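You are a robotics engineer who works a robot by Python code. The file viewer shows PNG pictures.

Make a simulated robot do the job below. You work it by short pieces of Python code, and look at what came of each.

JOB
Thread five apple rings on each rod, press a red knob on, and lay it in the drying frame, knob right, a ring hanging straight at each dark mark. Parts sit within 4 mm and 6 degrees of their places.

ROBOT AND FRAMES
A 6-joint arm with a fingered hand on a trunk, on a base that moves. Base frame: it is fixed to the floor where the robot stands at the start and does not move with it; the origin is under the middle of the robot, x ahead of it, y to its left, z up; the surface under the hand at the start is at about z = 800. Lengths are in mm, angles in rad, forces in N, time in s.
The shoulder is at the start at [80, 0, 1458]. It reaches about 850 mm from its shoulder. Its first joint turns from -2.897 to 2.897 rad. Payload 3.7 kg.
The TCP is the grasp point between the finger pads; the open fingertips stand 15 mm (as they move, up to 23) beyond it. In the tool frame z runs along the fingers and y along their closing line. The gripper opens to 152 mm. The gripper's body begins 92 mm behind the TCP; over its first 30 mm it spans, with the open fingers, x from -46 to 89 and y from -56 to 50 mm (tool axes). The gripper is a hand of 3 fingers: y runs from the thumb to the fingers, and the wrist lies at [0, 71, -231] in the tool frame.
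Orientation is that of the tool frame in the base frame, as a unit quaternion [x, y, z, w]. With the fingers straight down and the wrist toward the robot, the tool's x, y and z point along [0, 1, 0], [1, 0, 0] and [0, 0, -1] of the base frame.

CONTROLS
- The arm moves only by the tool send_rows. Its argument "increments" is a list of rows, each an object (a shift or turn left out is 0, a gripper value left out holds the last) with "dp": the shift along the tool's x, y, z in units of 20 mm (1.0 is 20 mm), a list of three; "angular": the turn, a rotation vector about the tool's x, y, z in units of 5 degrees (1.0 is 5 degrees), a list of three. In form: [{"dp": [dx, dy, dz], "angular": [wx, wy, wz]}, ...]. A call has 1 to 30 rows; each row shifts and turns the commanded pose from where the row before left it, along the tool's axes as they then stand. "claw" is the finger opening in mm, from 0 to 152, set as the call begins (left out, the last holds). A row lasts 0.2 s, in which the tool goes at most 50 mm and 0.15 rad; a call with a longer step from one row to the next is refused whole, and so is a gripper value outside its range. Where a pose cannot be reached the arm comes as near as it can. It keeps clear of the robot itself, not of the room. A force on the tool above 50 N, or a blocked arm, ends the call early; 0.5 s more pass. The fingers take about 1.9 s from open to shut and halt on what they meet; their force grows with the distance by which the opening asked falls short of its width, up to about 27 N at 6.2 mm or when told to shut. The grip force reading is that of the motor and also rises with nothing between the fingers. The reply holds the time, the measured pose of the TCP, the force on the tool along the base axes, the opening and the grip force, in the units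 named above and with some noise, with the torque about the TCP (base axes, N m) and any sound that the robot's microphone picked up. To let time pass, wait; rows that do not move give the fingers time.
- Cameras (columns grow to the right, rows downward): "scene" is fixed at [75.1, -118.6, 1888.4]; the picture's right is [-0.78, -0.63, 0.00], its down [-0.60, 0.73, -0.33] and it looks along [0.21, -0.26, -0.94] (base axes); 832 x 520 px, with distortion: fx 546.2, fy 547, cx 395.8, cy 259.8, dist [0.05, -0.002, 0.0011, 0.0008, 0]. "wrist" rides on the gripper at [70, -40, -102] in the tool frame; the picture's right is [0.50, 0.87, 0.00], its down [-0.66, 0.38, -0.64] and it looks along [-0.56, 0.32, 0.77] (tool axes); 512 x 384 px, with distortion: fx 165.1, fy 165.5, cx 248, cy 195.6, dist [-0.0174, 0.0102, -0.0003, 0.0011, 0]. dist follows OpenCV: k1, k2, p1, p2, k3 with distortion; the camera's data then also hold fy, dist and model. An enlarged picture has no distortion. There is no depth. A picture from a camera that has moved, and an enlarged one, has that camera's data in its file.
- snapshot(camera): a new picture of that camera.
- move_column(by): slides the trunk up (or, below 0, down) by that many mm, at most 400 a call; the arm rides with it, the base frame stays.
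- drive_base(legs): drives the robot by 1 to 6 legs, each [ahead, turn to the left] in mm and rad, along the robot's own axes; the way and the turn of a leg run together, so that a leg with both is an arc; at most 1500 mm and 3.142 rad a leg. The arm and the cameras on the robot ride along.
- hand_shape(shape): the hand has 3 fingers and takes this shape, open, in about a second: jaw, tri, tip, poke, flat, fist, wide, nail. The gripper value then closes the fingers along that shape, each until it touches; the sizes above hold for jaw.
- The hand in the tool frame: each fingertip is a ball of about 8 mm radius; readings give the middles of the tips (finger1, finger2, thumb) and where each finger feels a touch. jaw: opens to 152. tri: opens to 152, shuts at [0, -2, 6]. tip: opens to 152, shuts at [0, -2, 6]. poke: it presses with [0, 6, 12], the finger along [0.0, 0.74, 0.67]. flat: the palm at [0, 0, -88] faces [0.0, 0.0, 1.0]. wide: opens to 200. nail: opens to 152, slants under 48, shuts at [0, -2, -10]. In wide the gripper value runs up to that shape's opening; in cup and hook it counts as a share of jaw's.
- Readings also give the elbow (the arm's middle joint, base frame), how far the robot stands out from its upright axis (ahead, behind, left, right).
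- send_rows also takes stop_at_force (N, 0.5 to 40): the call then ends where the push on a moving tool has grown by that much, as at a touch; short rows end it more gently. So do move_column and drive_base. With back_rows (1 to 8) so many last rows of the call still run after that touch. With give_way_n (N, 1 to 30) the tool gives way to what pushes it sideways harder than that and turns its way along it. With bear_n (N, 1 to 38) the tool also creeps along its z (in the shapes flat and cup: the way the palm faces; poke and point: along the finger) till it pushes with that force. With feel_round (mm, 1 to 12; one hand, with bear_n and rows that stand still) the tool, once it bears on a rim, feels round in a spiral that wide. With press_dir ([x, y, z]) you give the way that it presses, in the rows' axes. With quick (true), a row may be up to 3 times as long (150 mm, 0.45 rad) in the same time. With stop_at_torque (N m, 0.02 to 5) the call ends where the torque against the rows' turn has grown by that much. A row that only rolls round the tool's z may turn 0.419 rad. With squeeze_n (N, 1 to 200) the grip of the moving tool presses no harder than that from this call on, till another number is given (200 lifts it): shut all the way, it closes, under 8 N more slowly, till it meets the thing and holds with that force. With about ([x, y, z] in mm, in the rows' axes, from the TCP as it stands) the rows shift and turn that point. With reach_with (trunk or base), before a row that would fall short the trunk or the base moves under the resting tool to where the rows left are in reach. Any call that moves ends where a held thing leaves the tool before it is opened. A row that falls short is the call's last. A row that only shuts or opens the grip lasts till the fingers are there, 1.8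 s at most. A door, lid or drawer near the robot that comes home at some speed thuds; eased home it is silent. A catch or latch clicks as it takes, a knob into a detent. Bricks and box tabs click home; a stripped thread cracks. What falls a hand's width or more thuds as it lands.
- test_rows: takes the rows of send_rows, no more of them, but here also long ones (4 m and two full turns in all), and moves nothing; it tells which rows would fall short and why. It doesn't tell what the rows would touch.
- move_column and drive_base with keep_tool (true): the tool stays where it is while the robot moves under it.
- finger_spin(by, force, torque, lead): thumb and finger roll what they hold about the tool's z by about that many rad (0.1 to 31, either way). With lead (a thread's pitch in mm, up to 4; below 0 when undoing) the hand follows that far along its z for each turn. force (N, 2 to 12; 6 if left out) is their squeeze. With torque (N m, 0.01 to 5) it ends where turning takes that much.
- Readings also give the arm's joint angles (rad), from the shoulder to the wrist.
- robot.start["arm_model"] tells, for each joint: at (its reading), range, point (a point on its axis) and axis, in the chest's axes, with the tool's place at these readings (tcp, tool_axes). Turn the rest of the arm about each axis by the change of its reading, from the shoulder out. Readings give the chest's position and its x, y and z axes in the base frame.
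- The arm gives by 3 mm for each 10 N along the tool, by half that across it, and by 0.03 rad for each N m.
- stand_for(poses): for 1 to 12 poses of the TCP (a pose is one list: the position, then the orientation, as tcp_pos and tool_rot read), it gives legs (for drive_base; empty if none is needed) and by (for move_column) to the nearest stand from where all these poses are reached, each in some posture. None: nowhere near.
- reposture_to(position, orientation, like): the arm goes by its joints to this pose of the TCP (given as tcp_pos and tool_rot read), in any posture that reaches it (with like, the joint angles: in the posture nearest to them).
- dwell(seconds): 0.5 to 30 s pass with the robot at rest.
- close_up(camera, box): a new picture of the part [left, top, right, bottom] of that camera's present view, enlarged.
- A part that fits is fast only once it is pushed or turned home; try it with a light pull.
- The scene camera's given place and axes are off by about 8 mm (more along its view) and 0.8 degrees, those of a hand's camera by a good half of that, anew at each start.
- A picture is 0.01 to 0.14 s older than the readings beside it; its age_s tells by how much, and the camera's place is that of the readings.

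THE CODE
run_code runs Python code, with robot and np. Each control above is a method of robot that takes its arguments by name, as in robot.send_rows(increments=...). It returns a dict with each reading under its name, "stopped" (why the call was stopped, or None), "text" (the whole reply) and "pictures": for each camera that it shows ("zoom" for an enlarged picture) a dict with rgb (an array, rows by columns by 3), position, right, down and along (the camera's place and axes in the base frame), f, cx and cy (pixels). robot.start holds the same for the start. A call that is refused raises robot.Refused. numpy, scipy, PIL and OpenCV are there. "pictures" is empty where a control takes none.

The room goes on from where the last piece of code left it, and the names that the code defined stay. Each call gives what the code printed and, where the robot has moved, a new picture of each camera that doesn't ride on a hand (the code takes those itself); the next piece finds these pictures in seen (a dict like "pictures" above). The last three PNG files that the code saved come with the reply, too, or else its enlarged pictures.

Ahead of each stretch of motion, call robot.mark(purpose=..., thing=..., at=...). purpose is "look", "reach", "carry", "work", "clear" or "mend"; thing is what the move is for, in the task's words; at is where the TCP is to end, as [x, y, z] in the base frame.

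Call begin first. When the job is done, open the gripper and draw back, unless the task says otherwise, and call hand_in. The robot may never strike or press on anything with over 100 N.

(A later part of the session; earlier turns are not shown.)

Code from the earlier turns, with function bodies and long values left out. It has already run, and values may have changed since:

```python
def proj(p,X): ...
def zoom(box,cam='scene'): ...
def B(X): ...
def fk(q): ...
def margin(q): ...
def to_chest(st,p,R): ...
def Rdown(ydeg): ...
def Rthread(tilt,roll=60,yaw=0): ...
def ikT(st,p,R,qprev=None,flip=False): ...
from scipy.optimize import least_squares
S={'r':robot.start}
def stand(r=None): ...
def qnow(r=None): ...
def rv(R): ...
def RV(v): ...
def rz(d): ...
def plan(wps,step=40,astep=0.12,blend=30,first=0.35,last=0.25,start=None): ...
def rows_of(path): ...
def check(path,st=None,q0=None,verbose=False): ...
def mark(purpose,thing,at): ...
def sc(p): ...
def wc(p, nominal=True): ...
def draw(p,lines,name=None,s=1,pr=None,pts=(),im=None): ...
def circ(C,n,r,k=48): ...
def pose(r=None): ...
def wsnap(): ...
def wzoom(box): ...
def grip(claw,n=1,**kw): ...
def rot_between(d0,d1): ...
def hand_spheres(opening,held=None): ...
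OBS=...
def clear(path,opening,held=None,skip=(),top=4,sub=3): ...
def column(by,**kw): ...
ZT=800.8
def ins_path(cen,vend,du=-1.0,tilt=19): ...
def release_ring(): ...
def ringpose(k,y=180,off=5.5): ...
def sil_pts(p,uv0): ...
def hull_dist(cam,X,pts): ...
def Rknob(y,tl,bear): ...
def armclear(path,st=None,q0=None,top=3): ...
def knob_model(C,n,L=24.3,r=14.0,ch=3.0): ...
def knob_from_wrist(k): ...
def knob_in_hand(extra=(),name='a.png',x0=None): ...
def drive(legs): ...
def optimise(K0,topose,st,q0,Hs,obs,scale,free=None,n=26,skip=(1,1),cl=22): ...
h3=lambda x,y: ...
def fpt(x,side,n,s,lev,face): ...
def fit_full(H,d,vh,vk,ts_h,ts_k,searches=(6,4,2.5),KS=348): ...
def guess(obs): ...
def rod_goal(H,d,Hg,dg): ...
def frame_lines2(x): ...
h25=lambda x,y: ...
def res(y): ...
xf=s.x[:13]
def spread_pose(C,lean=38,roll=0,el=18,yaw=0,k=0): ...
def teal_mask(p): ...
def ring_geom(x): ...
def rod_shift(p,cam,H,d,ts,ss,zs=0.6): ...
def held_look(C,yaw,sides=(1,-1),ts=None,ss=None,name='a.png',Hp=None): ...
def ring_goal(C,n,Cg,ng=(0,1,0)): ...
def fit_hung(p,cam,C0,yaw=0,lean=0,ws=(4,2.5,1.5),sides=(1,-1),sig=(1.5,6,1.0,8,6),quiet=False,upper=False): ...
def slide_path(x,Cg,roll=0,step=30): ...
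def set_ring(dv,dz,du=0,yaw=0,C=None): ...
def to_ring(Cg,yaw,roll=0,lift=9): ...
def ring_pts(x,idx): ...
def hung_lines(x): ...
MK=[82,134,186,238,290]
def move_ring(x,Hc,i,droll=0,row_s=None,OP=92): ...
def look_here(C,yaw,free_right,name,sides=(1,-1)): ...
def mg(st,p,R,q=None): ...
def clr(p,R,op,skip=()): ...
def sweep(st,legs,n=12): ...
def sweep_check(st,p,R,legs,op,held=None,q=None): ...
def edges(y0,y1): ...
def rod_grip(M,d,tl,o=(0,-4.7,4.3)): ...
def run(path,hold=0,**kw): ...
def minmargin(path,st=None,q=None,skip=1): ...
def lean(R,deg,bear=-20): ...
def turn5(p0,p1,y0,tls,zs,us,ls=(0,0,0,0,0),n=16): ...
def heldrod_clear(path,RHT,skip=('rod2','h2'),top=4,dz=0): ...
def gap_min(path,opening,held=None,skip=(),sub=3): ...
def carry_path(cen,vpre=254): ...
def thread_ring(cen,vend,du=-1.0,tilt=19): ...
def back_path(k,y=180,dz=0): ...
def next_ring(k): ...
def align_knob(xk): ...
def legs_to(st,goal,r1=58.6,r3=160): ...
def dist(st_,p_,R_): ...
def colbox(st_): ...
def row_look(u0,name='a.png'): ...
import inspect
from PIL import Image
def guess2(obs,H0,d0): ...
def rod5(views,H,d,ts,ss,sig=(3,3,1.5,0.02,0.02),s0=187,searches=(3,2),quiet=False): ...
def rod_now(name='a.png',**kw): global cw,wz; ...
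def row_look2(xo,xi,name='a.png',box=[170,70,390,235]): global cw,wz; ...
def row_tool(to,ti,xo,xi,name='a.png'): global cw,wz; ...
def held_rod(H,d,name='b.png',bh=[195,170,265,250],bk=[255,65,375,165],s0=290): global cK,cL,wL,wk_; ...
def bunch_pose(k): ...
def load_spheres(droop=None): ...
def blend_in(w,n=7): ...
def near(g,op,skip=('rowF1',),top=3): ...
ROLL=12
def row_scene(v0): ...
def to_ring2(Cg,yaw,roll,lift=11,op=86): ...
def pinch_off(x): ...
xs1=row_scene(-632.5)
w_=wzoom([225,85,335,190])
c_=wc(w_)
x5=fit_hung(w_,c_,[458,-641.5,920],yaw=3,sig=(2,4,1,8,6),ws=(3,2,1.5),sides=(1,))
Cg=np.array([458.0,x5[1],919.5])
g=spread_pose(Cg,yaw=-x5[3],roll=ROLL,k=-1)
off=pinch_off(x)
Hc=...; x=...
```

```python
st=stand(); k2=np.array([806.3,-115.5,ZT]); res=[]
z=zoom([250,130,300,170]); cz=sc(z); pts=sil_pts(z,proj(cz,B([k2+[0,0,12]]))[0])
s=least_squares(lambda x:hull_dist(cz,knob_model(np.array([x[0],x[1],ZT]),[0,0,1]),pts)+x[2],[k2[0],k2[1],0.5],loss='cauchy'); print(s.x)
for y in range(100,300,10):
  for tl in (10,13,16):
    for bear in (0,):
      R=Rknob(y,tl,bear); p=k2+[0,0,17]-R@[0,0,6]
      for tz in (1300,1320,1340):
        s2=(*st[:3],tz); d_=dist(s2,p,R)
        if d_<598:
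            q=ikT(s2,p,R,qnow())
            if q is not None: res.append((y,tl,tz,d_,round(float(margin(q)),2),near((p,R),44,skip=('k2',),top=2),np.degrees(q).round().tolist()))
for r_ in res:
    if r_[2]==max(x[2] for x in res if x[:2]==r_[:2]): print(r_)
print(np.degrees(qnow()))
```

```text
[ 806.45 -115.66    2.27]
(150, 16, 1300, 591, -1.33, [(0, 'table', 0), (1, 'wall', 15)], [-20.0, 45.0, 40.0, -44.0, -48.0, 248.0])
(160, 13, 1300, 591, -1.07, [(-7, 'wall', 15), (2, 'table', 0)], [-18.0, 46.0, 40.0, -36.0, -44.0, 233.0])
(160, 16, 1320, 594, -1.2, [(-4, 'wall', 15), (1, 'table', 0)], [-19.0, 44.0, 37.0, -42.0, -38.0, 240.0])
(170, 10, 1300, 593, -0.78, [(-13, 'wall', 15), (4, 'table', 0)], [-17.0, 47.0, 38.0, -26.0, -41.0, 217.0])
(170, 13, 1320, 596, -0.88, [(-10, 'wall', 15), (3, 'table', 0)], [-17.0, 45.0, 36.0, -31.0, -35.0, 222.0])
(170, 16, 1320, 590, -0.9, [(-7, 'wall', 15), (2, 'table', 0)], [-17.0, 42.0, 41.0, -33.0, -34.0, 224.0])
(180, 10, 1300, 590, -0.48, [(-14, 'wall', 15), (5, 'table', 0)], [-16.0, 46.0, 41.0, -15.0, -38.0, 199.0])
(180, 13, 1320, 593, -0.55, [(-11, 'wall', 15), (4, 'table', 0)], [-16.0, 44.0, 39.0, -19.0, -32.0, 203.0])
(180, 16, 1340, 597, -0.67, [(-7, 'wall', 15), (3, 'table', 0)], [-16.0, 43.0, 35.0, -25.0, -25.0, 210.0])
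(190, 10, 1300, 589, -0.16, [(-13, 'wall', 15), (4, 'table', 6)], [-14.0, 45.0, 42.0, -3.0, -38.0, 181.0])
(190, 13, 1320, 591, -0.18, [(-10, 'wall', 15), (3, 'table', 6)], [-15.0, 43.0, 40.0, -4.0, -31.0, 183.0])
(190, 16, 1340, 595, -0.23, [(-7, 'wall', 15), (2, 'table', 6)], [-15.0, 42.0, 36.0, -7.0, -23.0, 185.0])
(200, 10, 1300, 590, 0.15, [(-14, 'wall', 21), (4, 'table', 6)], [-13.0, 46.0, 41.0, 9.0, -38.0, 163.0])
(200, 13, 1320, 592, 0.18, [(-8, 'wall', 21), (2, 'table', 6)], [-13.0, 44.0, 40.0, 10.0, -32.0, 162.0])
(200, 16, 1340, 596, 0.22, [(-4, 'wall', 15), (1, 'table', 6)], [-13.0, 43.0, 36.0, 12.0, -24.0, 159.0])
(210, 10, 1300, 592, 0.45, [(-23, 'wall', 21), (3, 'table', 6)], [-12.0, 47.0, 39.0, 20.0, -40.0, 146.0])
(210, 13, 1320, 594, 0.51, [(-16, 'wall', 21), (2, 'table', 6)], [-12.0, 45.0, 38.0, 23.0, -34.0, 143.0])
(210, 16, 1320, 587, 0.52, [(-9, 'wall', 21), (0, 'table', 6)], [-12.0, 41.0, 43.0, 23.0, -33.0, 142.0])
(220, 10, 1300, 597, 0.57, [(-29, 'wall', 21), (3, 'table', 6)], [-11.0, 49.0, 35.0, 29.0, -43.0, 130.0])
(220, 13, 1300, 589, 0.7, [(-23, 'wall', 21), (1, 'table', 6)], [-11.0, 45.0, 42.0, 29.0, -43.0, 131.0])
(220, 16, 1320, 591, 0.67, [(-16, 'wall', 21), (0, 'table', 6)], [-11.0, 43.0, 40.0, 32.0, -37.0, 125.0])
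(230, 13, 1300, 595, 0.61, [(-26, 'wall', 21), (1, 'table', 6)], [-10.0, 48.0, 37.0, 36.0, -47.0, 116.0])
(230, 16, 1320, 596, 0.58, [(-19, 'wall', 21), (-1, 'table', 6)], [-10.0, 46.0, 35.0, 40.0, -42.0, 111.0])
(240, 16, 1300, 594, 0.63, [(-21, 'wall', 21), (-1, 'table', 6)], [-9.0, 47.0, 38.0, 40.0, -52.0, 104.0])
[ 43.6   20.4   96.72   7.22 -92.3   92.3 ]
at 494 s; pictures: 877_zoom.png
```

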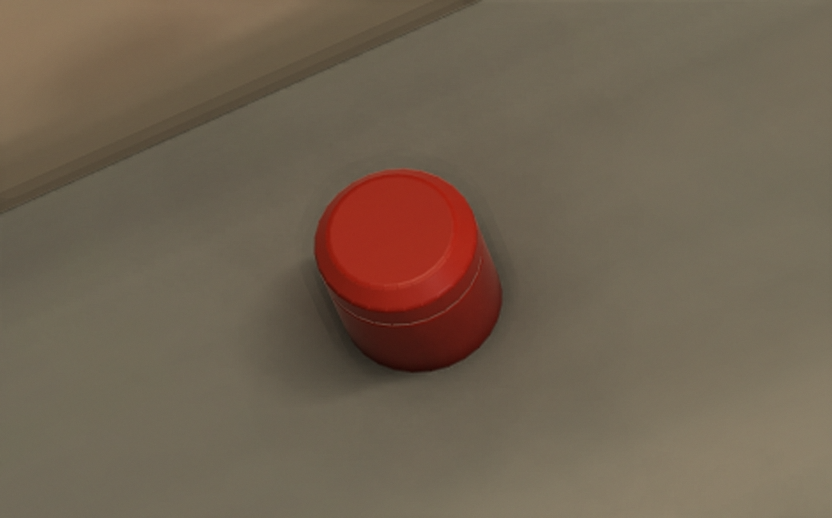

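```python
res=[]
for y in range(110,155,10):
  for tl in (8,11,14):
      R=Rknob(y,tl,0); p=k2+[0,0,15.5]-R@[0,0,6]
      for tz in (1300,1280,1260,1240,1220):
        s2=(*st[:3],tz); d_=dist(s2,p,R)
        if d_<597:
            q=ikT(s2,p,R,np.radians([-20,45,40,-44,-48,-110]))
            tips=[(p+R@[21*np.cos(a),21*np.sin(a),6])[2]-ZT for a in np.radians([30,150,270])]
            print(y,tl,tz,d_,round(float(margin(q)),2),near((p,R),40,skip=('k2',),top=2),np.degrees(q).round().tolist(),np.round(tips,1)); break
print(S['r']['stands out'], S['r']['trunk travel left (down, up)'])
```

```text
120 14 1220 592 0.65 [(-1, 'table', 0), (17, 'barR', 3)] [-21.0, 55.0, 39.0, -45.0, -75.0, -93.0] [10.4 18.  18. ]
130 11 1220 591 0.67 [(1, 'table', 0), (10, 'wall', 15)] [-21.0, 55.0, 40.0, -42.0, -71.0, -105.0] [11.6 16.9 18.1]
130 14 1260 596 0.59 [(-1, 'table', 0), (12, 'wall', 15)] [-21.0, 52.0, 36.0, -46.0, -64.0, -97.0] [10.5 17.2 18.8]
140 8 1220 591 0.67 [(-1, 'wall', 15), (2, 'table', 0)] [-20.0, 55.0, 41.0, -37.0, -67.0, -116.0] [12.8 16.  17.7]
140 11 1260 595 0.6 [(1, 'table', 0), (2, 'wall', 15)] [-20.0, 52.0, 37.0, -41.0, -60.0, -109.0] [11.7 16.2 18.6]
140 14 1280 595 0.6 [(0, 'table', 0), (5, 'wall', 15)] [-20.0, 50.0, 37.0, -45.0, -56.0, -104.0] [10.7 16.4 19.4]
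150 8 1260 595 0.6 [(-7, 'wall', 15), (3, 'table', 0)] [-19.0, 53.0, 36.0, -36.0, -56.0, -122.0] [13.  15.5 18. ]
150 11 1280 595 0.61 [(-4, 'wall', 15), (1, 'table', 0)] [-19.0, 50.0, 37.0, -39.0, -52.0, -118.0] [12.  15.5 19. ]
150 14 1300 596 0.59 [(-1, 'wall', 15), (0, 'table', 0)] [-19.0, 48.0, 36.0, -43.0, -47.0, -112.0] [11.1 15.5 19.9]
[513.0, 268.0, 304.0, 444.0] [-743.0, 97.0]
at 494 s; pictures: none, as the robot has not moved
```

```python
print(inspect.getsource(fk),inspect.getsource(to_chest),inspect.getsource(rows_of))
def fkT(st,q):
    pc,Rc=fk(q)[:2]; Q=rz(np.degrees(st[2])); return Q@pc+[st[0],st[1],st[3]],Q@Rc
p,R=pose(); pf,Rf=fkT(st,qnow()); print(p,pf,np.degrees(rv(R.T@Rf)))
```

```text
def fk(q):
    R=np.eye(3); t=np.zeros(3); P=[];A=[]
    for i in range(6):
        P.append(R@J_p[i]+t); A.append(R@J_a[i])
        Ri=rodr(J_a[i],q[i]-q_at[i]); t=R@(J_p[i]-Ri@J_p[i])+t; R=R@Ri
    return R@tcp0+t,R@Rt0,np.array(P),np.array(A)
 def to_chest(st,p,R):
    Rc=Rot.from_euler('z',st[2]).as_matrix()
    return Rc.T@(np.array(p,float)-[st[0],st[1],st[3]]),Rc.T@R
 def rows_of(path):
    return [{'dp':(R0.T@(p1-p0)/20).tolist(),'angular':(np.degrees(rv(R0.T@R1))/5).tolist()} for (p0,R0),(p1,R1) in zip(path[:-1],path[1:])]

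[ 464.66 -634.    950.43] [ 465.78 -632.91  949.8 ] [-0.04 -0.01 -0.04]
at 494 s; pictures: none, as the robot has not moved
```

```python
def par(p,R):
    Q=rot_between(np.array([0,0,-1.]),R[:,2]); w=np.degrees(rv(Q)); y=Q.T@R[:,1]; return np.r_[p,w[:2],np.degrees(np.arctan2(y[1],y[0]))]
def unpar(k): return np.array(k[:3]),RV(np.radians([k[3],k[4],0]))@Rdown(k[5])
Rk=Rknob(137,12,0); pk=k2+[0,0,16.5]-Rk@[0,0,6]; DROP=134
k_end=par(pk+[0,0,DROP],Rk); p,R=pose(); k_0=par(p+[0,4,50],R); print(k_0,k_end,dist(st,pk+[0,0,DROP],Rk))
K0=np.array([k_0+(k_end-k_0)*t for t in np.linspace(0,1,5)]); K0[1:4,2]=[1030,1035,990]; K0[1:4,0]=[480,545,680]; K0[1:4,1]=[-490,-330,-190]
obsK=[OBS[n] for n in ('table','wall','card','card2','card3','railL','railR','rowF0','rowF1','barR','rod3','bottles')]+[colbox(st)]
w,Kk=optimise(K0,unpar,st,qnow(),hand_spheres(70),obsK,[30,30,30,8,8,10],n=30,cl=30)
path=plan([(p+[0,1,22],R)]+w[1:],step=45,astep=0.145,blend=15); check(path); clear(path[:4],86); clear(path[3:],86); armclear(path); print(Kk.round()[::3])
```

```text
[ 464.66 -630.   1000.43  -37.92   10.67 -146.62] [ 805.05 -115.5   957.17    0.    -12.    137.  ] 590
  cost 4.2
rows 38 margin 0.16 at (21, [-11, 5, 107, -76, -106, -15]) elbow z 1044 min elbow bend 0.72 max dq 0.18 end q [ -20.   51.   41.  -42.  -64. -108.]
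  clear [('rowF1', (-0.1, 0, 6)), ('rowF0', (5.7, 0, 7)), ('rodF1', (27.0, 0, 6)), ('knobF1', (29.5, 0, 0))]
  clear [('wall', (-0.1, 34, 13)), ('card3', (23.5, 27, 12)), ('hF1', (29.1, 17, 21)), ('railL', (30.2, 14, 21))]
  arm [('rowF0', (82, 0, 3)), ('wall', (83, 38, 6)), ('railL', (83, 4, 2))]
[[ 465. -630. 1000.  -38.   11. -147.]
 [ 503. -580. 1004.  -48.   -3. -119.]
 [ 536. -534. 1008.  -57.  -16.  -90.]
 [ 559. -492. 1015.  -63.  -28.  -58.]
 [ 570. -456. 1025.  -65.  -39.  -24.]
 [ 576. -419. 1037.  -64.  -47.    9.]
 [ 582. -377. 1049.  -58.  -49.   38.]
 [ 602. -327. 1052.  -48.  -46.   64.]
 [ 647. -266. 1037.  -34.  -38.   88.]
 [ 719. -193. 1002.  -18.  -26.  113.]
 [ 805. -116.  957.    0.  -12.  137.]]
at 494 s; pictures: none, as the robot has not moved
```

```python
K0=np.array([k_0,[515,-460,1012,-22,-5,-138],[580,-290,985,-8,-24,-88],[650,-195,950,-5,-32,-5],[735,-140,950,-5,-20,75],k_end])
w,Kk=optimise(K0,unpar,st,qnow(),hand_spheres(50),obsK,[30,30,30,2.5,2.5,25],n=30,cl=25)
path=plan([(p+[0,1,22],R)]+w[1:],step=45,astep=0.145,blend=15); check(path); clear(path[:4],86); clear(path[3:],44); armclear(path); print(Kk.round()[::3])
```

```text
cost 5.1
rows 42 margin 0.15 at (23, [-11, 37, 60, 1, -106, 14]) elbow z 1050 min elbow bend 0.72 max dq 0.13 end q [ -20.   51.   41.  -42.  -64. -108.]
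  clear [('rowF1', (-0.1, 0, 6)), ('rowF0', (5.7, 0, 7)), ('rodF1', (27.0, 0, 6)), ('knobF1', (29.5, 0, 0))]
  clear [('wall', (4.7, 38, 15)), ('card2', (23.9, 9, 1)), ('rod3', (27.2, 19, 12)), ('rowF1', (27.8, 0, 6))]
  arm [('card3', (48, 18, 6)), ('rowF0', (82, 0, 3)), ('wall', (83, 42, 6))]
[[ 465. -630. 1000.  -38.   11. -147.]
 [ 490. -542. 1004.  -30.    2. -149.]
 [ 516. -454. 1003.  -22.   -6. -144.]
 [ 547. -366.  994.  -15.  -16. -126.]
 [ 592. -288.  969.  -10.  -24.  -99.]
 [ 655. -228.  927.   -7.  -29.  -67.]
 [ 711. -186.  895.   -5.  -31.  -29.]
 [ 737. -160.  895.   -4.  -29.   18.]
 [ 751. -144.  916.   -4.  -23.   66.]
 [ 774. -129.  937.   -2.  -18.  104.]
 [ 805. -116.  957.   -0.  -12.  137.]]
at 494 s; pictures: none, as the robot has not moved
```

```python
pA=plan([(p+[0,1,22],R)]+w[1:14],step=45,astep=0.145,blend=15,last=0.4); pB=plan(w[14:],step=45,astep=0.145,blend=15,start=w[13],first=0.5); print(len(pA),len(pB))
q=check(pA); check(pB,q0=q); assert minmargin(pA)>0.05 and len(pB)<=31
mark('reach','red knob',pk)
r=run(pA); assert not r['stopped']
r=run(pB,claw=42.); assert not r['stopped']
S['w']=wsnap(); k2w=knob_from_wrist(k2)
Image.fromarray(S['w']['rgb']).resize((1024,768)).save('a.png')
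```

```text
15 31
rows 14 margin 0.16 at (5, [35, 15, 121, 21, -106, 113]) elbow z 1050 min elbow bend 1.69 max dq 0.12 end q [  10.   12.  112.   38. -105.   82.]
rows 30 margin 0.15 at (11, [-12, 37, 59, 0, -106, 13]) elbow z 1055 min elbow bend 0.72 max dq 0.13 end q [ -20.   51.   41.  -42.  -64. -108.]
t 497.1 p [ 611.02 -265.57  954.51] z [ 0.43 -0.15 -0.89] y [-0.02 -0.99  0.16] F [0.43 0.51 0.6 ] M [ 0.02 -0.03  0.  ] gap 85.7 grip 0.1 stopped None
   err [-0.99  1.8  -3.47] [-0.37  0.15 -0.31]
t 503.4 p [ 805.21 -115.68  955.99] z [ 0.2  -0.   -0.98] y [-0.71  0.68 -0.15] F [-0.46 -0.2  -0.5 ] M [-0.02  0.01  0.  ] gap 42.7 grip 0.2 stopped None
   err [ 0.46 -0.51 -3.36] [-0.12  0.2  -0.12]
  knob [ 806.12 -114.17    1.21] 0.4313867638037714
at 503 s; pictures: scene, a.png
```

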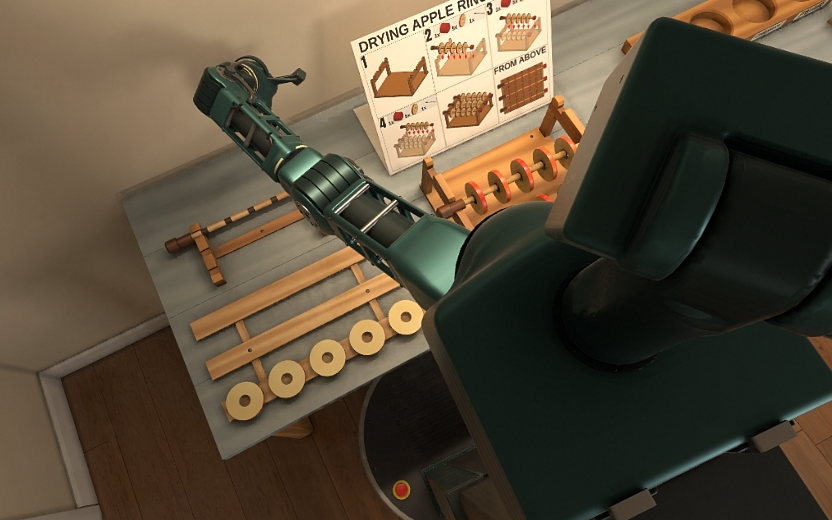

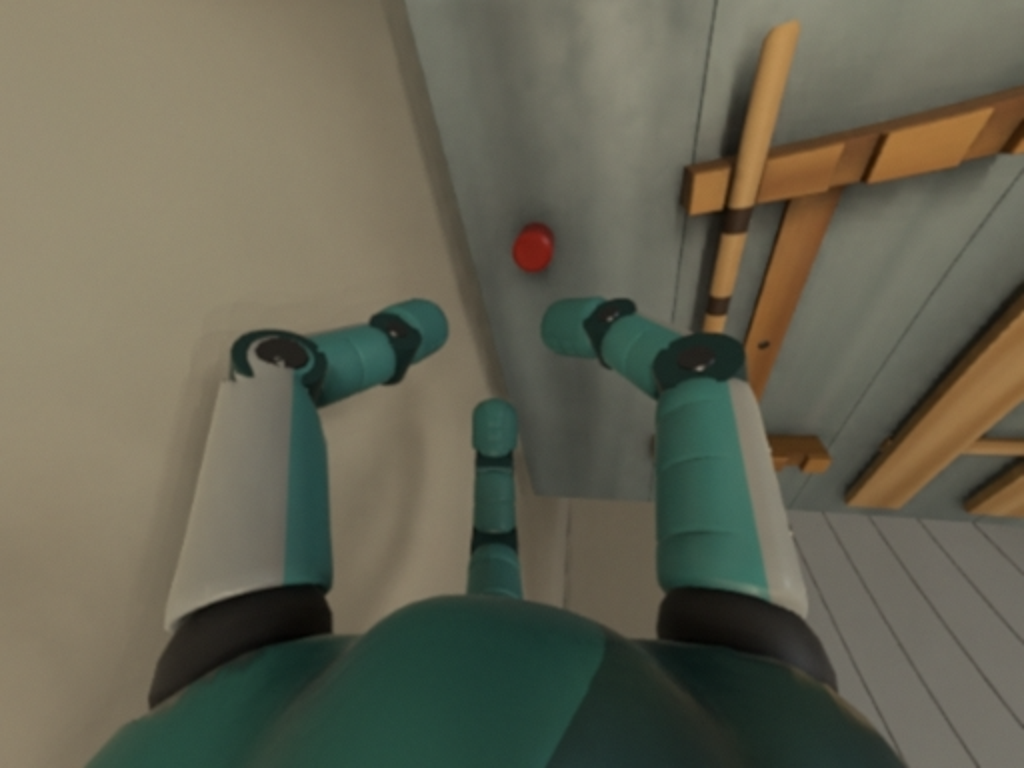

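```python
z=zoom([430,120,590,230]); cz=sc(z); L=[]
Hs_=rod_shift(z,cz,[457.3,-333,925.3],np.array([0,-1.,0]),np.r_[58:66:2,100:112:3,152:164:3],(75,127,179),zs=0.3)
for s_ in MK:
    x_=fit_hung(z,cz,[457,-333-s_,920],sig=(2,5,1,8,6),ws=(3,2,1.5),sides=(1,)); L+=hung_lines(x_); print('   s',round(-333.1-x_[1],1))
draw(z,L,'b.png',1.6)
r=column(-112)
S['w']=wsnap(); k2w=knob_from_wrist(k2); Image.fromarray(S['w']['rgb']).resize((1024,768)).save('a.png'); print(pose(S['r'])[0])
```

```text
rod end [ 457.3 -333.   925.3] n 23 15 inl 0.93
  ring [ 457.  -415.6  919.9] yaw -0.2 lean -0.5 n 82 inl 0.99
   s 82.5
  ring [ 456.6 -467.6  919.9] yaw -0.4 lean -0.6 n 84 inl 1.0
   s 134.5
  ring [ 456.3 -519.2  919.8] yaw 0.6 lean -0.5 n 82 inl 0.99
   s 186.1
  ring [ 456.3 -572.1  919.8] yaw 0.7 lean -0.6 n 82 inl 0.98
   s 239.0
  ring [ 456.3 -622.9  919.9] yaw 0.3 lean -0.5 n 55 inl 0.97
   s 289.8
t 505.4 p [ 805.63 -115.99  843.63] z [ 0.21 -0.   -0.98] y [-0.71  0.69 -0.15] F [-0.64  0.48 -0.2 ] M [ 0.01 -0.02 -0.04] gap 42.7 grip 0.1 stopped None
   stand [  97.8  -221.26   -0.06 1271.  ]
  knob [ 806.28 -114.18    1.93] 0.47804431384645696
[ 805.57 -115.87  842.9 ]
at 505 s; pictures: scene, b.png, a.png
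```

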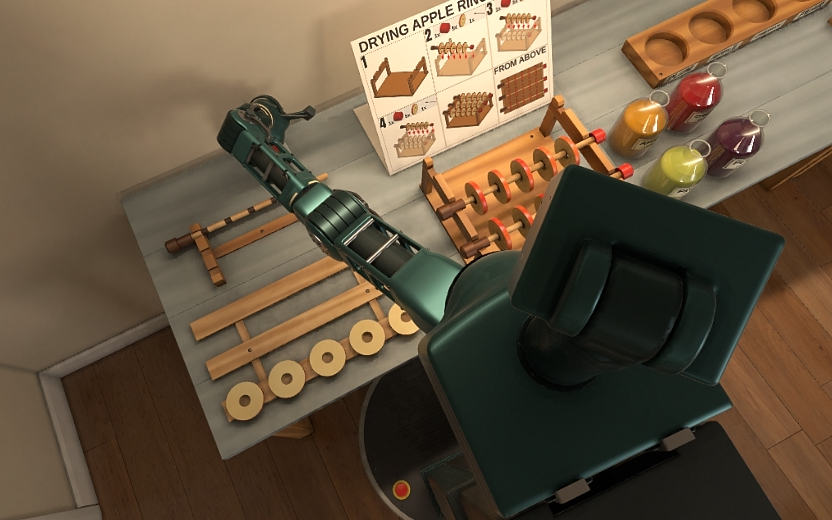

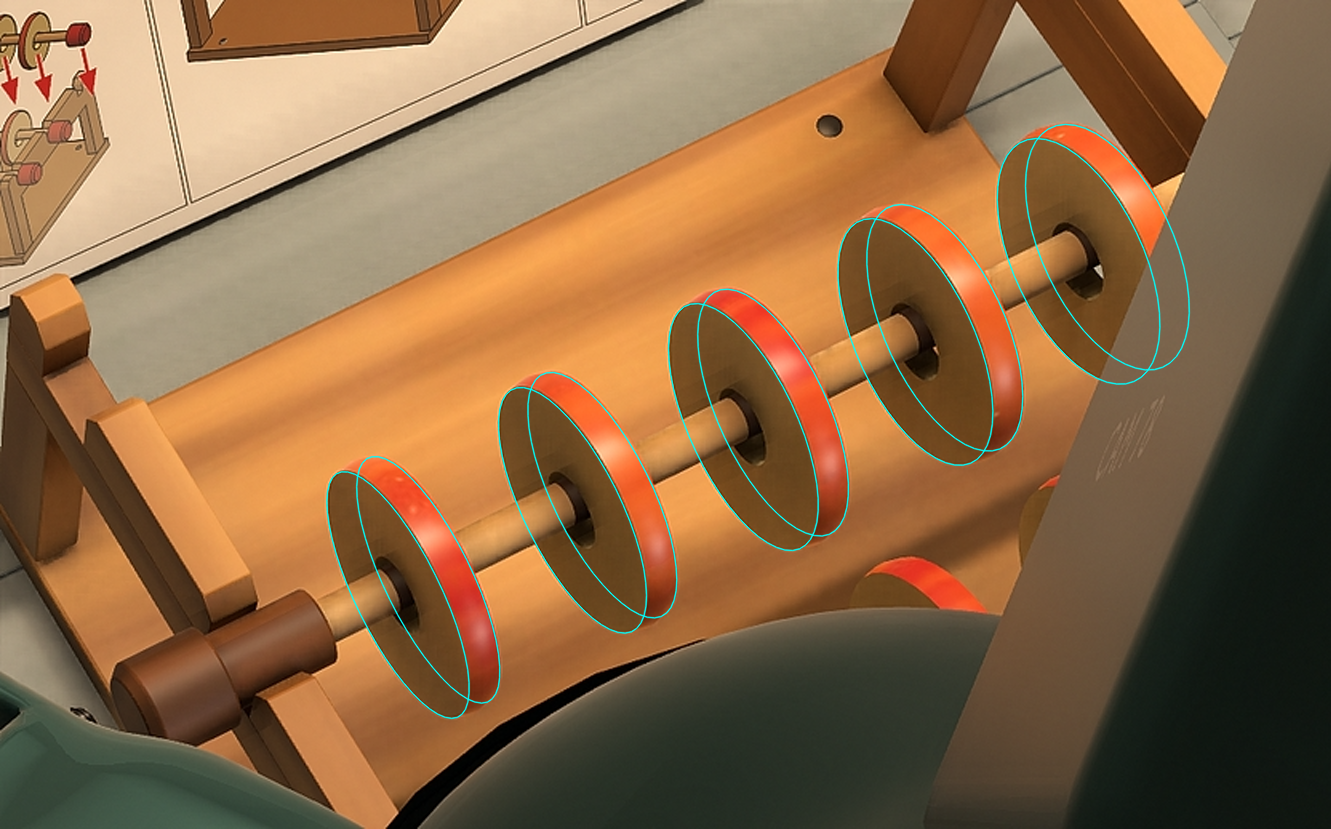

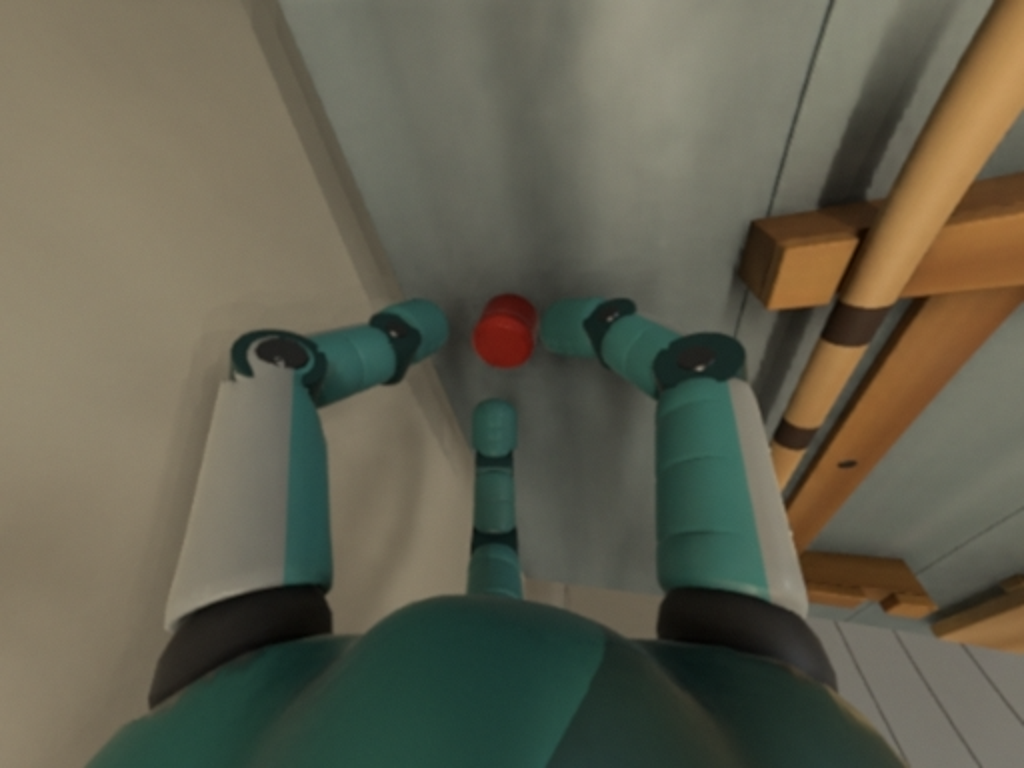

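```python
r=column(-19.5,stop_at_force=3)
if not r['stopped']:
    r=grip(16,squeeze_n=8); OBS.pop('k2',None)
    xk=knob_in_hand()
```

```text
t 507.1 p [ 805.69 -116.27  823.29] z [ 0.21 -0.   -0.98] y [-0.71  0.69 -0.15] F [ 0.34 -0.29 -0.2 ] M [ 0.01 -0.02  0.01] gap 42.7 grip 0.1 stopped None
   stand [  97.86 -220.37   -0.06 1252.4 ]
t 508.1 p [ 805.68 -116.37  823.06] z [ 0.21 -0.   -0.98] y [-0.71  0.69 -0.15] F [-0.04 -0.67 -1.7 ] M [-0.01 -0.01  0.  ] gap 26.1 grip 7.4 stopped None
   mean force: [0.23, 0.05, 0.33] | touch: [[11.8, 6.9, 6.2], [-12.8, 7.3, 5.4], [-0.1, -13.3, 5.2]]
   tips [[17.1, 10.7, 5.4], [-18.0, 9.9, 4.7], [0.1, -19.1, 5.2]]
  knob in hand: centre [-0.29  1.93  9.55] tilt [-7.04  4.56] [325] inl 0.85
at 508 s; pictures: scene, a.png
```

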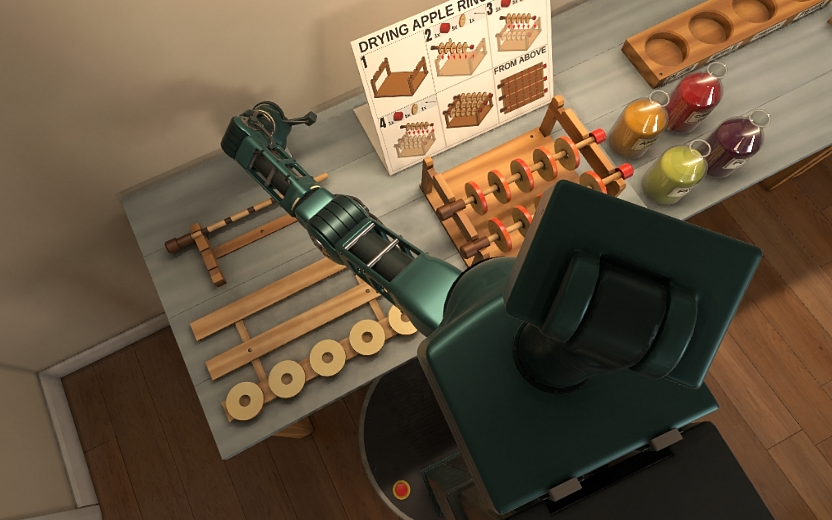

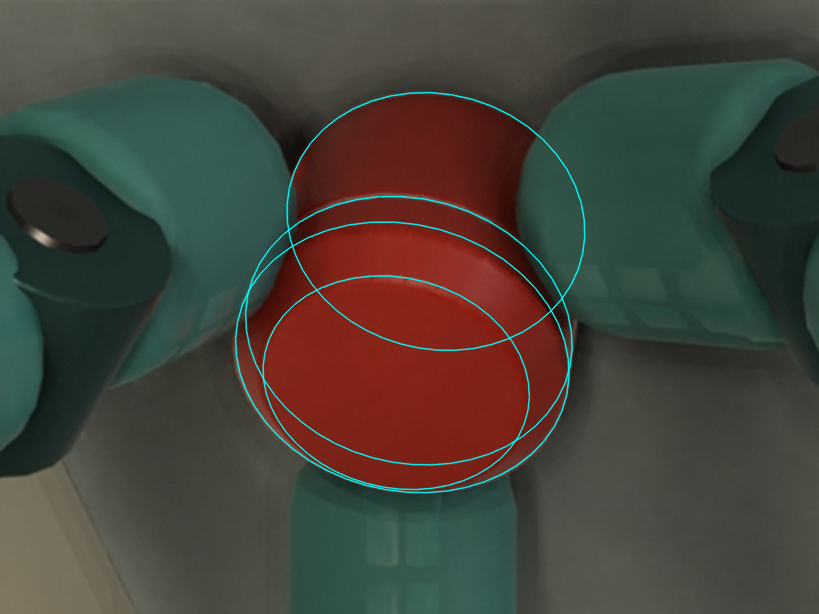

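```python
st=stand(); h=np.degrees(st[2]); print(st,h)
def legsA(st,goal=(25,301)):
    mk=lambda x:[(-x[0],-90-np.degrees(st[2])),(-x[1],0),(85,90)]
    x=least_squares(lambda x:np.array(sweep(st,mk(x))[-1][:2])-goal,[265,366]).x; return mk(x)
legs=legsA(st); print(legs)
st2=(*st[:3],1416)
for yy,tl in ((137,12),(150,10),(165,10)):
  for xx,vv,zz in ((440,-10,1015),(470,20,1030),(500,40,1030)):
    Q=rz(h); pt=Q@[xx,vv,0]+[st[0],st[1],zz]; Rt=Rknob(yy+h,tl,h); q=ikT(st2,pt,Rt,qnow())
    print(yy,tl,xx,np.degrees(q).round(),margin(q).round(2)); sweep_check(st2,pt,Rt,legs,28,'knob',q)
```

```text
(np.float64(97.94736101902402), np.float64(-220.32688095057526), np.float64(-0.06442518619412069), np.float64(1252.3999999999999)) -3.691291263267614
[(np.float64(-204.4978202975215), np.float64(-86.30870873673238)), (np.float64(-439.91558999941094), 0), (85, 90)]
137 12 440 [  -8.    2.  131.  -32.  -93. -139.] 0.28
  sweep [('rowF1', (36, 3)), ('rowF0', (37, 5)), ('railL', (54, 2)), ('hF1', (55, 2))] legs 26 end [ 25. 301.] -0.0
137 12 470 [ -13.    9.  126.  -35.  -96. -137.] 0.33
  sweep [('rowF1', (51, 4)), ('rowF0', (53, 6)), ('hF1', (70, 3)), ('railL', (71, 3))] legs 26 end [ 25. 301.] -0.0
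137 12 500 [ -15.   14.  119.  -36.  -95. -134.] 0.35
  sweep [('rowF0', (51, 6)), ('rowF1', (53, 4)), ('card3', (68, 1)), ('railL', (70, 3))] legs 26 end [ 25. 301.] -0.0
150 10 440 [  -6.    2.  132.  -23.  -89. -152.] 0.27
  sweep [('rowF1', (36, 3)), ('rowF0', (37, 5)), ('railL', (54, 2)), ('hF1', (55, 3))] legs 26 end [ 25. 301.] -0.0
150 10 470 [ -11.    9.  127.  -26.  -92. -149.] 0.35
  sweep [('rowF1', (51, 4)), ('rowF0', (53, 6)), ('railL', (70, 3)), ('hF1', (70, 3))] legs 26 end [ 25. 301.] -0.0
150 10 500 [ -13.   14.  120.  -28.  -91. -146.] 0.41
  sweep [('rowF0', (51, 6)), ('rowF1', (52, 4)), ('card3', (57, 1)), ('railL', (70, 3))] legs 26 end [ 25. 301.] -0.0
165 10 440 [  -2.    1.  133.  -11.  -85. -166.] 0.1
  sweep [('rowF1', (36, 3)), ('rowF0', (37, 5)), ('railL', (54, 2)), ('hF1', (55, 3))] legs 26 end [ 25. 301.] -0.0
165 10 470 [  -8.    7.  129.  -15.  -88. -163.] 0.16
  sweep [('rowF1', (51, 4)), ('rowF0', (53, 6)), ('railL', (70, 3)), ('hF1', (70, 3))] legs 26 end [ 25. 301.] -0.0
165 10 500 [ -11.   12.  122.  -17.  -87. -160.] 0.21
  sweep [('card3', (51, 1)), ('rowF0', (51, 6)), ('rowF1', (52, 4)), ('railL', (70, 3))] legs 26 end [ 25. 301.] -0.0
at 508 s; pictures: none, as the robot has not moved
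```

```python
KP=np.array([505,135,813.8])
mark('carry','red knob',KP+[0,0,22])
r=column(164); assert all(t is not None for t in r['touch'])
st=stand(); h=np.degrees(st[2]); pt=rz(h)@[470,20,0]+[st[0],st[1],1030]; Rt=Rknob(140+h,11,h)
path=plan([(pt,Rt)],step=45); check(path); clear(path,28,'knob'); assert minmargin(path)>0.05
r=run(path); assert not r['stopped']
legs=legsA(stand()); p,R=pose(); sweep_check(stand(),p,R,legs,28,'knob',qnow())
r=drive(legs); print(r['stopped'], r['touch'])
```

```text
t 510.7 p [ 806.07 -115.99  986.81] z [ 0.21 -0.   -0.98] y [-0.71  0.69 -0.15] F [-0.63 -0.05 -0.5 ] M [0.03 0.   0.  ] gap 25.9 grip 7.9 stopped None
   touch: [[12.1, 7.9, 5.3], [-12.3, 7.0, 4.6], [-0.1, -13.4, 5.5]]
   stand [  97.38 -220.79   -0.06 1414.1 ]
rows 9 margin 0.33 at (9, [-13, 10, 126, -33, -96, -140]) elbow z 1084 min elbow bend 0.67 max dq 0.27 end q [ -13.   10.  126.  -33.  -96. -140.]
  clear [('wall', (5.5, 0, 15)), ('card3', (51.7, 4, 21)), ('card2', (91.5, 6, 13)), ('hF1', (136.8, 8, 1))]
t 513.0 p [ 567.29 -231.84 1029.49] z [ 0.19 -0.01 -0.98] y [-0.71  0.69 -0.15] F [ 0.64 -0.48 -1.2 ] M [-0.    0.03 -0.01] gap 25.2 grip 7.8 stopped None
   touch: [[12.0, 7.0, 6.0], [-13.6, 7.7, 5.4], [0.9, -13.7, 4.9]]
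   err [-1.15 -2.16 -1.47] [-0.08 -0.18  0.06]
  sweep [('rowF1', (51, 4)), ('rowF0', (53, 6)), ('hF1', (69, 3)), ('railL', (70, 3))] legs 26 end [ 25. 301.] -0.0
t 523.8 p [ 498.04  315.84 1027.84] z [ 0.19 -0.   -0.98] y [-0.75  0.64 -0.15] F [-0.76  0.76 -0.5 ] M [ 0.01 -0.02 -0.03] gap 25.8 grip 7.9 stopped None
   touch: [[12.3, 6.4, 5.5], [-11.5, 6.7, 4.4], [0.1, -14.5, 4.7]]
   stand [ 29.4 298.4] -0.1 1413.7999999999997
None [[12.3, 6.4, 5.5], [-11.5, 6.7, 4.4], [0.1, -14.5, 4.7]]
at 524 s; pictures: scene
```

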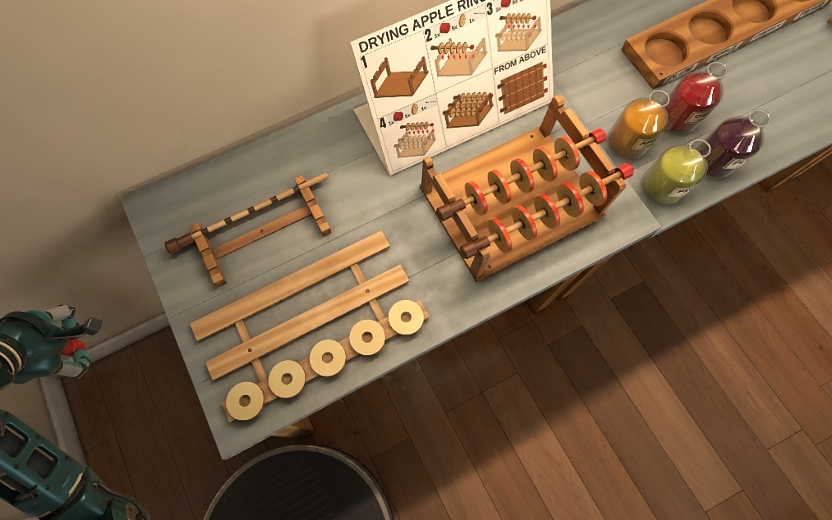

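```python
def check_frame(us,name='b.png'):
    z=zoom([425,105,645,275]); cz=sc(z); L=[]
    for u_ in us:
        zz=zoom([430,120,640,265]) if False else z
        Hs_=rod_shift(z,cz,[u_,-333.3,925.3],np.array([0,-1.,0]),np.r_[58:66:2,100:112:3,152:164:3,204:216:3,256:268:3],(75,127,179,231,283),zs=0.3); out=[]
        for s_ in MK:
            x_=fit_hung(z,cz,[u_,Hs_[1]-s_,920],sig=(2,5,1,8,6),ws=(3,2,1.5),sides=(1,),quiet=True); L+=hung_lines(x_); out.append((round(Hs_[1]-x_[1],1),round(x_[3],1),round(x_[4],1)))
        print('   ',[tuple(map(float,o)) for o in out]); L+=[circ(Hs_,[0,1,0],14),circ(Hs_+[0,-349,0],[0,1,0],14)]
    draw(z,L+frame_lines2(xf),name,2)
check_frame([368.7,456.8])
st=stand(); print(st)
Rp=rz(-25)@Rk; pp=KP+[0,0,16.3]-Rp@[0,0,6]; DROP=138
p,R=pose(); path=plan([(pp+[0,0,DROP],Rp)],step=40); check(path); clear(path,28,'knob')
s2=(*st[:3],st[3]-DROP); print(mg(s2,pp,Rp,qnow()),near((pp,Rp),42))
M3=np.array([688.5,172-182,829.8])
for tz in (1260,1275,1290):
  for s_ in (165,180):
    for tl in (40,45):
        g=rod_grip(np.array([688.5,172-s_,829.8]),np.array([0,-1.,0]),tl); s2=(*st[:3],tz); print(tz,s_,tl,dist(s2,*g),mg(s2,*g,np.radians([-20,40,60,0,-80,20])),near(g,42,skip=('rod3',)))
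```

```text
rod end [ 368.9 -334.3  925.4] n 40 25 inl 0.75
    [(81.5, 0.1, -1.0), (135.6, -0.6, -1.0), (186.1, -0.4, -0.9), (238.1, -0.2, -0.9), (290.2, 0.1, -1.0)]
  rod end [ 457.4 -332.9  925.4] n 38 25 inl 0.92
    [(82.7, -0.2, -0.8), (134.6, -0.3, -1.0), (186.2, 0.7, -0.9), (239.1, 0.7, -1.0), (289.9, 0.2, -1.0)]
(np.float64(29.36346151590985), np.float64(298.3957893935564), np.float64(-0.001833006224049588), np.float64(1413.7999999999997))
rows 8 margin 0.35 at (1, [-11, 9, 126, -33, -95, -140]) elbow z 1080 min elbow bend 1.94 max dq 0.08 end q [  13.   10.  111.  -34.  -84. -130.]
  clear [('slat2', (135.4, 7, 22)), ('barL', (137.0, 7, 22)), ('slat1', (147.3, 7, 0)), ('table', (148.4, 7, 22))]
0.54 [(4, 'slat2', 0), (14, 'table', 0), (21, 'slat1', 1)]
1260 165 40 602 0.48 [(-4, 'strip', 13), (3, 'table', 12), (43, 'barL', 21)]
1260 165 45 589 0.46 [(-7, 'strip', 13), (1, 'table', 13), (34, 'barL', 21)]
1260 180 40 609 None [(-4, 'strip', 13), (3, 'table', 12), (48, 'barL', 21)]
1260 180 45 597 0.52 [(-7, 'strip', 13), (1, 'table', 13), (40, 'barL', 21)]
1275 165 40 607 0.27 [(-4, 'strip', 13), (3, 'table', 12), (43, 'barL', 21)]
1275 165 45 595 0.53 [(-7, 'strip', 13), (1, 'table', 13), (34, 'barL', 21)]
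1275 180 40 614 None [(-4, 'strip', 13), (3, 'table', 12), (48, 'barL', 21)]
1275 180 45 602 0.46 [(-7, 'strip', 13), (1, 'table', 13), (40, 'barL', 21)]
1290 165 40 612 None [(-4, 'strip', 13), (3, 'table', 12), (43, 'barL', 21)]
1290 165 45 600 0.5 [(-7, 'strip', 13), (1, 'table', 13), (34, 'barL', 21)]
1290 180 40 620 None [(-4, 'strip', 13), (3, 'table', 12), (48, 'barL', 21)]
1290 180 45 608 None [(-7, 'strip', 13), (1, 'table', 13), (40, 'barL', 21)]
at 524 s; pictures: b.png
```

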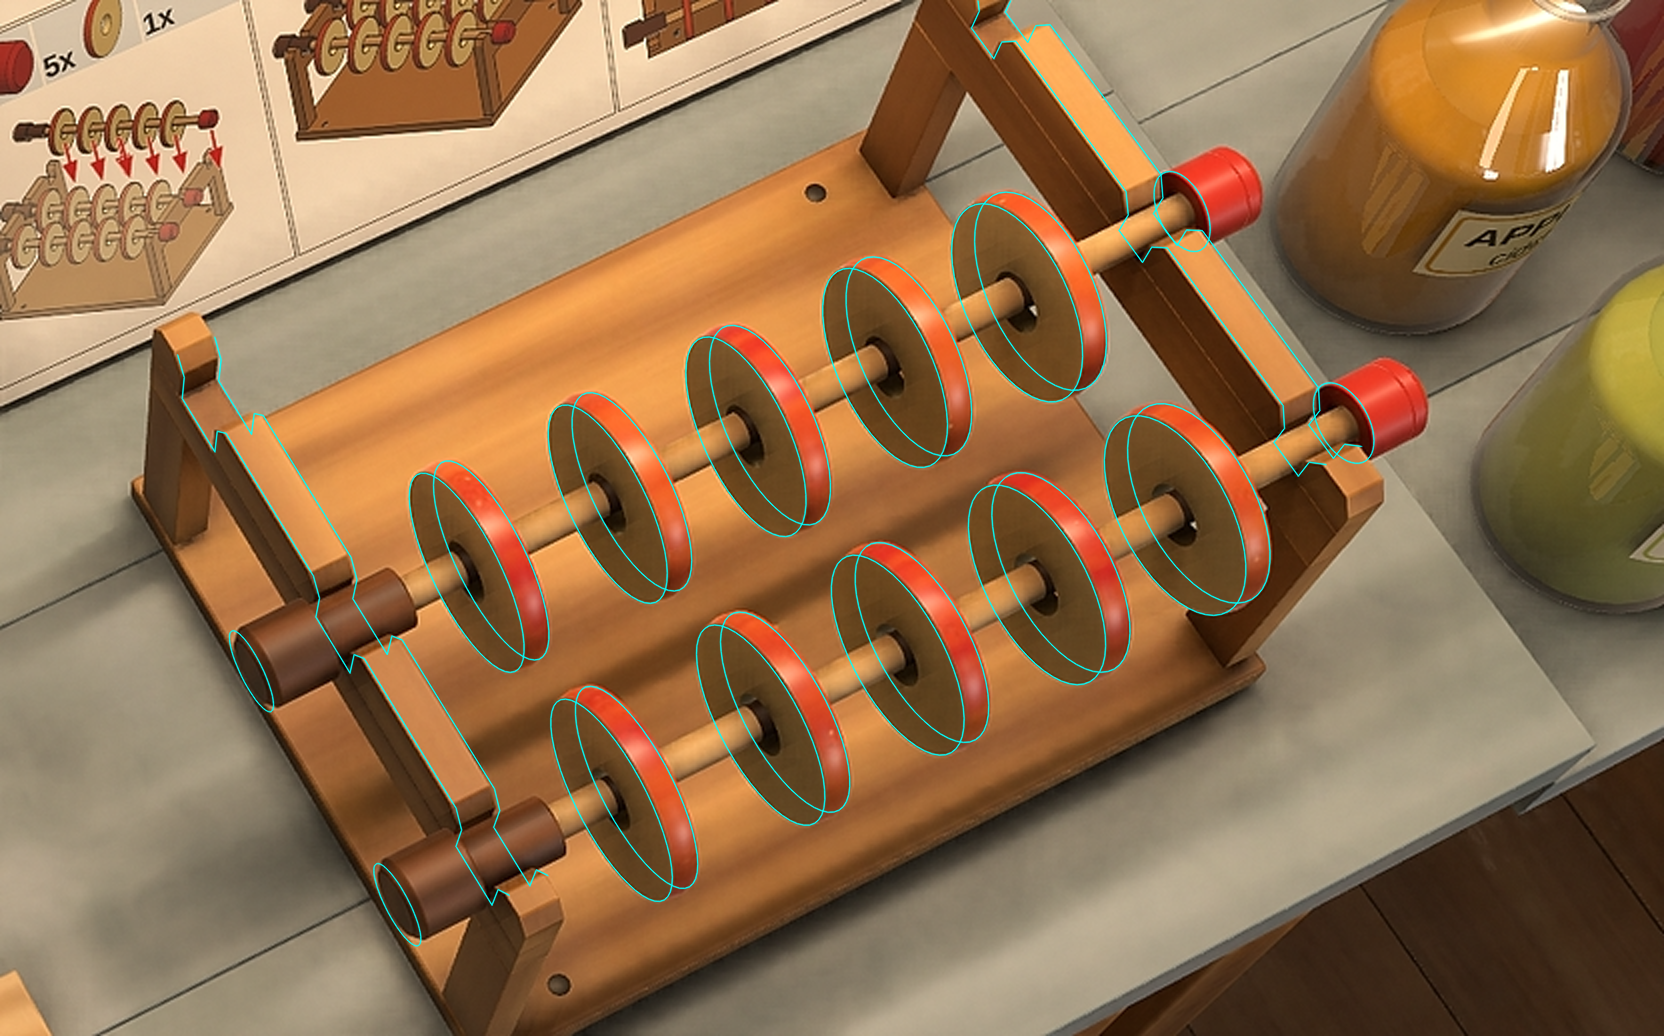

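```python
for tz in (1235,1250,1265):
  for s_ in (130,138):
    for tl in (34,36,38):
        g=rod_grip(np.array([688.5,172-s_,829.8]),np.array([0,-1.,0]),tl,o=(0,-4.7,5)); s2=(*st[:3],tz); d_=dist(s2,*g)
        if d_<601: print(tz,s_,tl,d_,mg(s2,*g,np.radians([-20,40,60,0,-80,20])),near(g,34,skip=('rod3',),top=2),near(g,30,skip=('rod3',),top=1))
for tz in (1235,1250,1265):
    s2=(*st[:3],tz); print(tz,[(dist(s2,*ringpose(k)),mg(s2,*ringpose(k),np.radians([20,10,110,0,-60,150]))) for k in range(5)],[(dist(s2,S['press'][0]+[0,dv,0],S['press'][1]),mg(s2,S['press'][0]+[0,dv,0],S['press'][1],np.radians([-20,40,60,90,-80,20]))) for dv in (0,35,70)])
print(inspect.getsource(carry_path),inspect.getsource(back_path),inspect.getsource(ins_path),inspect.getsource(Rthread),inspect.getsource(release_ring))
```

```text
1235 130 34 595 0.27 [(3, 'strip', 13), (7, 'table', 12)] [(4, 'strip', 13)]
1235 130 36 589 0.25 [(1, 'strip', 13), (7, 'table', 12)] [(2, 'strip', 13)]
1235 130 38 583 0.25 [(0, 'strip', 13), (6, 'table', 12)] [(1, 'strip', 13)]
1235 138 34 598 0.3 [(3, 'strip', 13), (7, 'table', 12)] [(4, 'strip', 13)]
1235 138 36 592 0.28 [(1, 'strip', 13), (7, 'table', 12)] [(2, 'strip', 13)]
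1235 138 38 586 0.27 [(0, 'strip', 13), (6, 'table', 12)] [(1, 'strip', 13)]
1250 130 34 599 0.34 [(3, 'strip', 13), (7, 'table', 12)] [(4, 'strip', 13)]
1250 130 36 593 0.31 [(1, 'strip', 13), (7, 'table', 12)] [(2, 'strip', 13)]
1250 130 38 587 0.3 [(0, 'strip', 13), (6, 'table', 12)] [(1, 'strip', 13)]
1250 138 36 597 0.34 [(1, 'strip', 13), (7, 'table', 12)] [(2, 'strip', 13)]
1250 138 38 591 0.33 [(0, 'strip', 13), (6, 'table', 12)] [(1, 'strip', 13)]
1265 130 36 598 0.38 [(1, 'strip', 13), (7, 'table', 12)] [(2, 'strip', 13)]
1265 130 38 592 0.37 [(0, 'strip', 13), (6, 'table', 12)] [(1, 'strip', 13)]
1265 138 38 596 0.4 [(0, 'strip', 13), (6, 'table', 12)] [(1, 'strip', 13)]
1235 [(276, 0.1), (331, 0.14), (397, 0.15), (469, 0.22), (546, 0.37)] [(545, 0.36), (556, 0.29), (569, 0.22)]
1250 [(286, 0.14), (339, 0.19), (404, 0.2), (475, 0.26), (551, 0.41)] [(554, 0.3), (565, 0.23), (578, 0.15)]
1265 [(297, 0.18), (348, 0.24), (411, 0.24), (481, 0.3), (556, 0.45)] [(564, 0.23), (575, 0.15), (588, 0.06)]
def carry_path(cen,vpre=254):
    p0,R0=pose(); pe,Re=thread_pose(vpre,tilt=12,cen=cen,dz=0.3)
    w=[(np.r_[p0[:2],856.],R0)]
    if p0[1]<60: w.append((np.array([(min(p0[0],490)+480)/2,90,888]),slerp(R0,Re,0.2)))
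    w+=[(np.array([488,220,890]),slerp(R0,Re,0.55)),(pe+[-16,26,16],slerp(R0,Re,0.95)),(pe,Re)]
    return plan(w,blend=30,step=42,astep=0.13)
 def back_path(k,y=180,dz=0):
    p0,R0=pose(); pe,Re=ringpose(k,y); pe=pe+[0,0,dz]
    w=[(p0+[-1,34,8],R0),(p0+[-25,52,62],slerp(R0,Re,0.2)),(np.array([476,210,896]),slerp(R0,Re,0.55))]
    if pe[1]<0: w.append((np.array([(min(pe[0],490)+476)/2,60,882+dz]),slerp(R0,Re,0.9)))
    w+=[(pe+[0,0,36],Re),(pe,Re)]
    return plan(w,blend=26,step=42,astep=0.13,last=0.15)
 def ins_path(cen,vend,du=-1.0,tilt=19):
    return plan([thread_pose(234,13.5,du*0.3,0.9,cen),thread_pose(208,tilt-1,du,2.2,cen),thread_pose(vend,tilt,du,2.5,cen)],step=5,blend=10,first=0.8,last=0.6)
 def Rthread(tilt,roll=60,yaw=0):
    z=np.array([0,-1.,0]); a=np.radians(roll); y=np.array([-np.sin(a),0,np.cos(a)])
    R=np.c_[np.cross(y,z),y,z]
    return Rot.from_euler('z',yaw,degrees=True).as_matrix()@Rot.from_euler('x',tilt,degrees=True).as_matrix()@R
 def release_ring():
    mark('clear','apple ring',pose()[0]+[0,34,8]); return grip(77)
at 524 s; pictures: none, as the robot has not moved
```

```python
DROP=164
p,R=pose(); path=plan([(pp+[0,0,DROP],Rp)],step=40); check(path)
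mark('carry','red knob',pp)
r=run(path); assert not r['stopped']
r=column(-154); print(r['touch'])
xk=knob_in_hand()
p,R=pose(); n=R@RV([xk[3],xk[4],0])[:,2]; print('knob bottom',p+R@xk[:3]+12.15*n,n)
z=zoom([150,270,290,370]); cz=sc(z); draw(z,[[[486,190,813.8],[486,0,813.8]],[[524,190,813.8],[524,0,813.8]],circ(KP,[0,0,1],14)],'b.png',1.3)
```

```text
rows 7 margin 0.35 at (1, [-10, 9, 126, -33, -95, -140]) elbow z 1082 min elbow bend 2.01 max dq 0.10 end q [  13.   12.  115.  -34.  -88. -133.]
t 525.7 p [ 504.07  135.02 1000.46] z [ 0.19 -0.08 -0.98] y [-0.36  0.92 -0.15] F [-0.65  1.25  0.4 ] M [ 0.02 -0.    0.01] gap 25.8 grip 8.1 stopped None
   touch: [[10.9, 7.0, 5.7], [-11.6, 7.0, 5.3], [0.7, -13.8, 5.0]]
   err [ 0.4  -1.02  0.99] [0.36 0.15 0.09]
t 528.2 p [504.18 134.85 847.6 ] z [ 0.19 -0.08 -0.98] y [-0.36  0.92 -0.15] F [-0.24 -0.21 -0.2 ] M [-0.02  0.   -0.01] gap 25.9 grip 8.4 stopped None
   touch: [[11.0, 6.9, 5.7], [-11.8, 7.2, 5.3], [-0.2, -14.0, 5.1]]
   stand [  29.3   297.28   -0.   1261.3 ]
[[11.0, 6.9, 5.7], [-11.8, 7.2, 5.3], [-0.2, -14.0, 5.1]]
  knob in hand: centre [0.07 0.85 8.93] tilt [-7.71  2.31] [341] inl 0.82
knob bottom [506.7  135.17 826.64] [ 0.1   0.03 -0.99]
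at 528 s; pictures: scene, a.png, b.png
```

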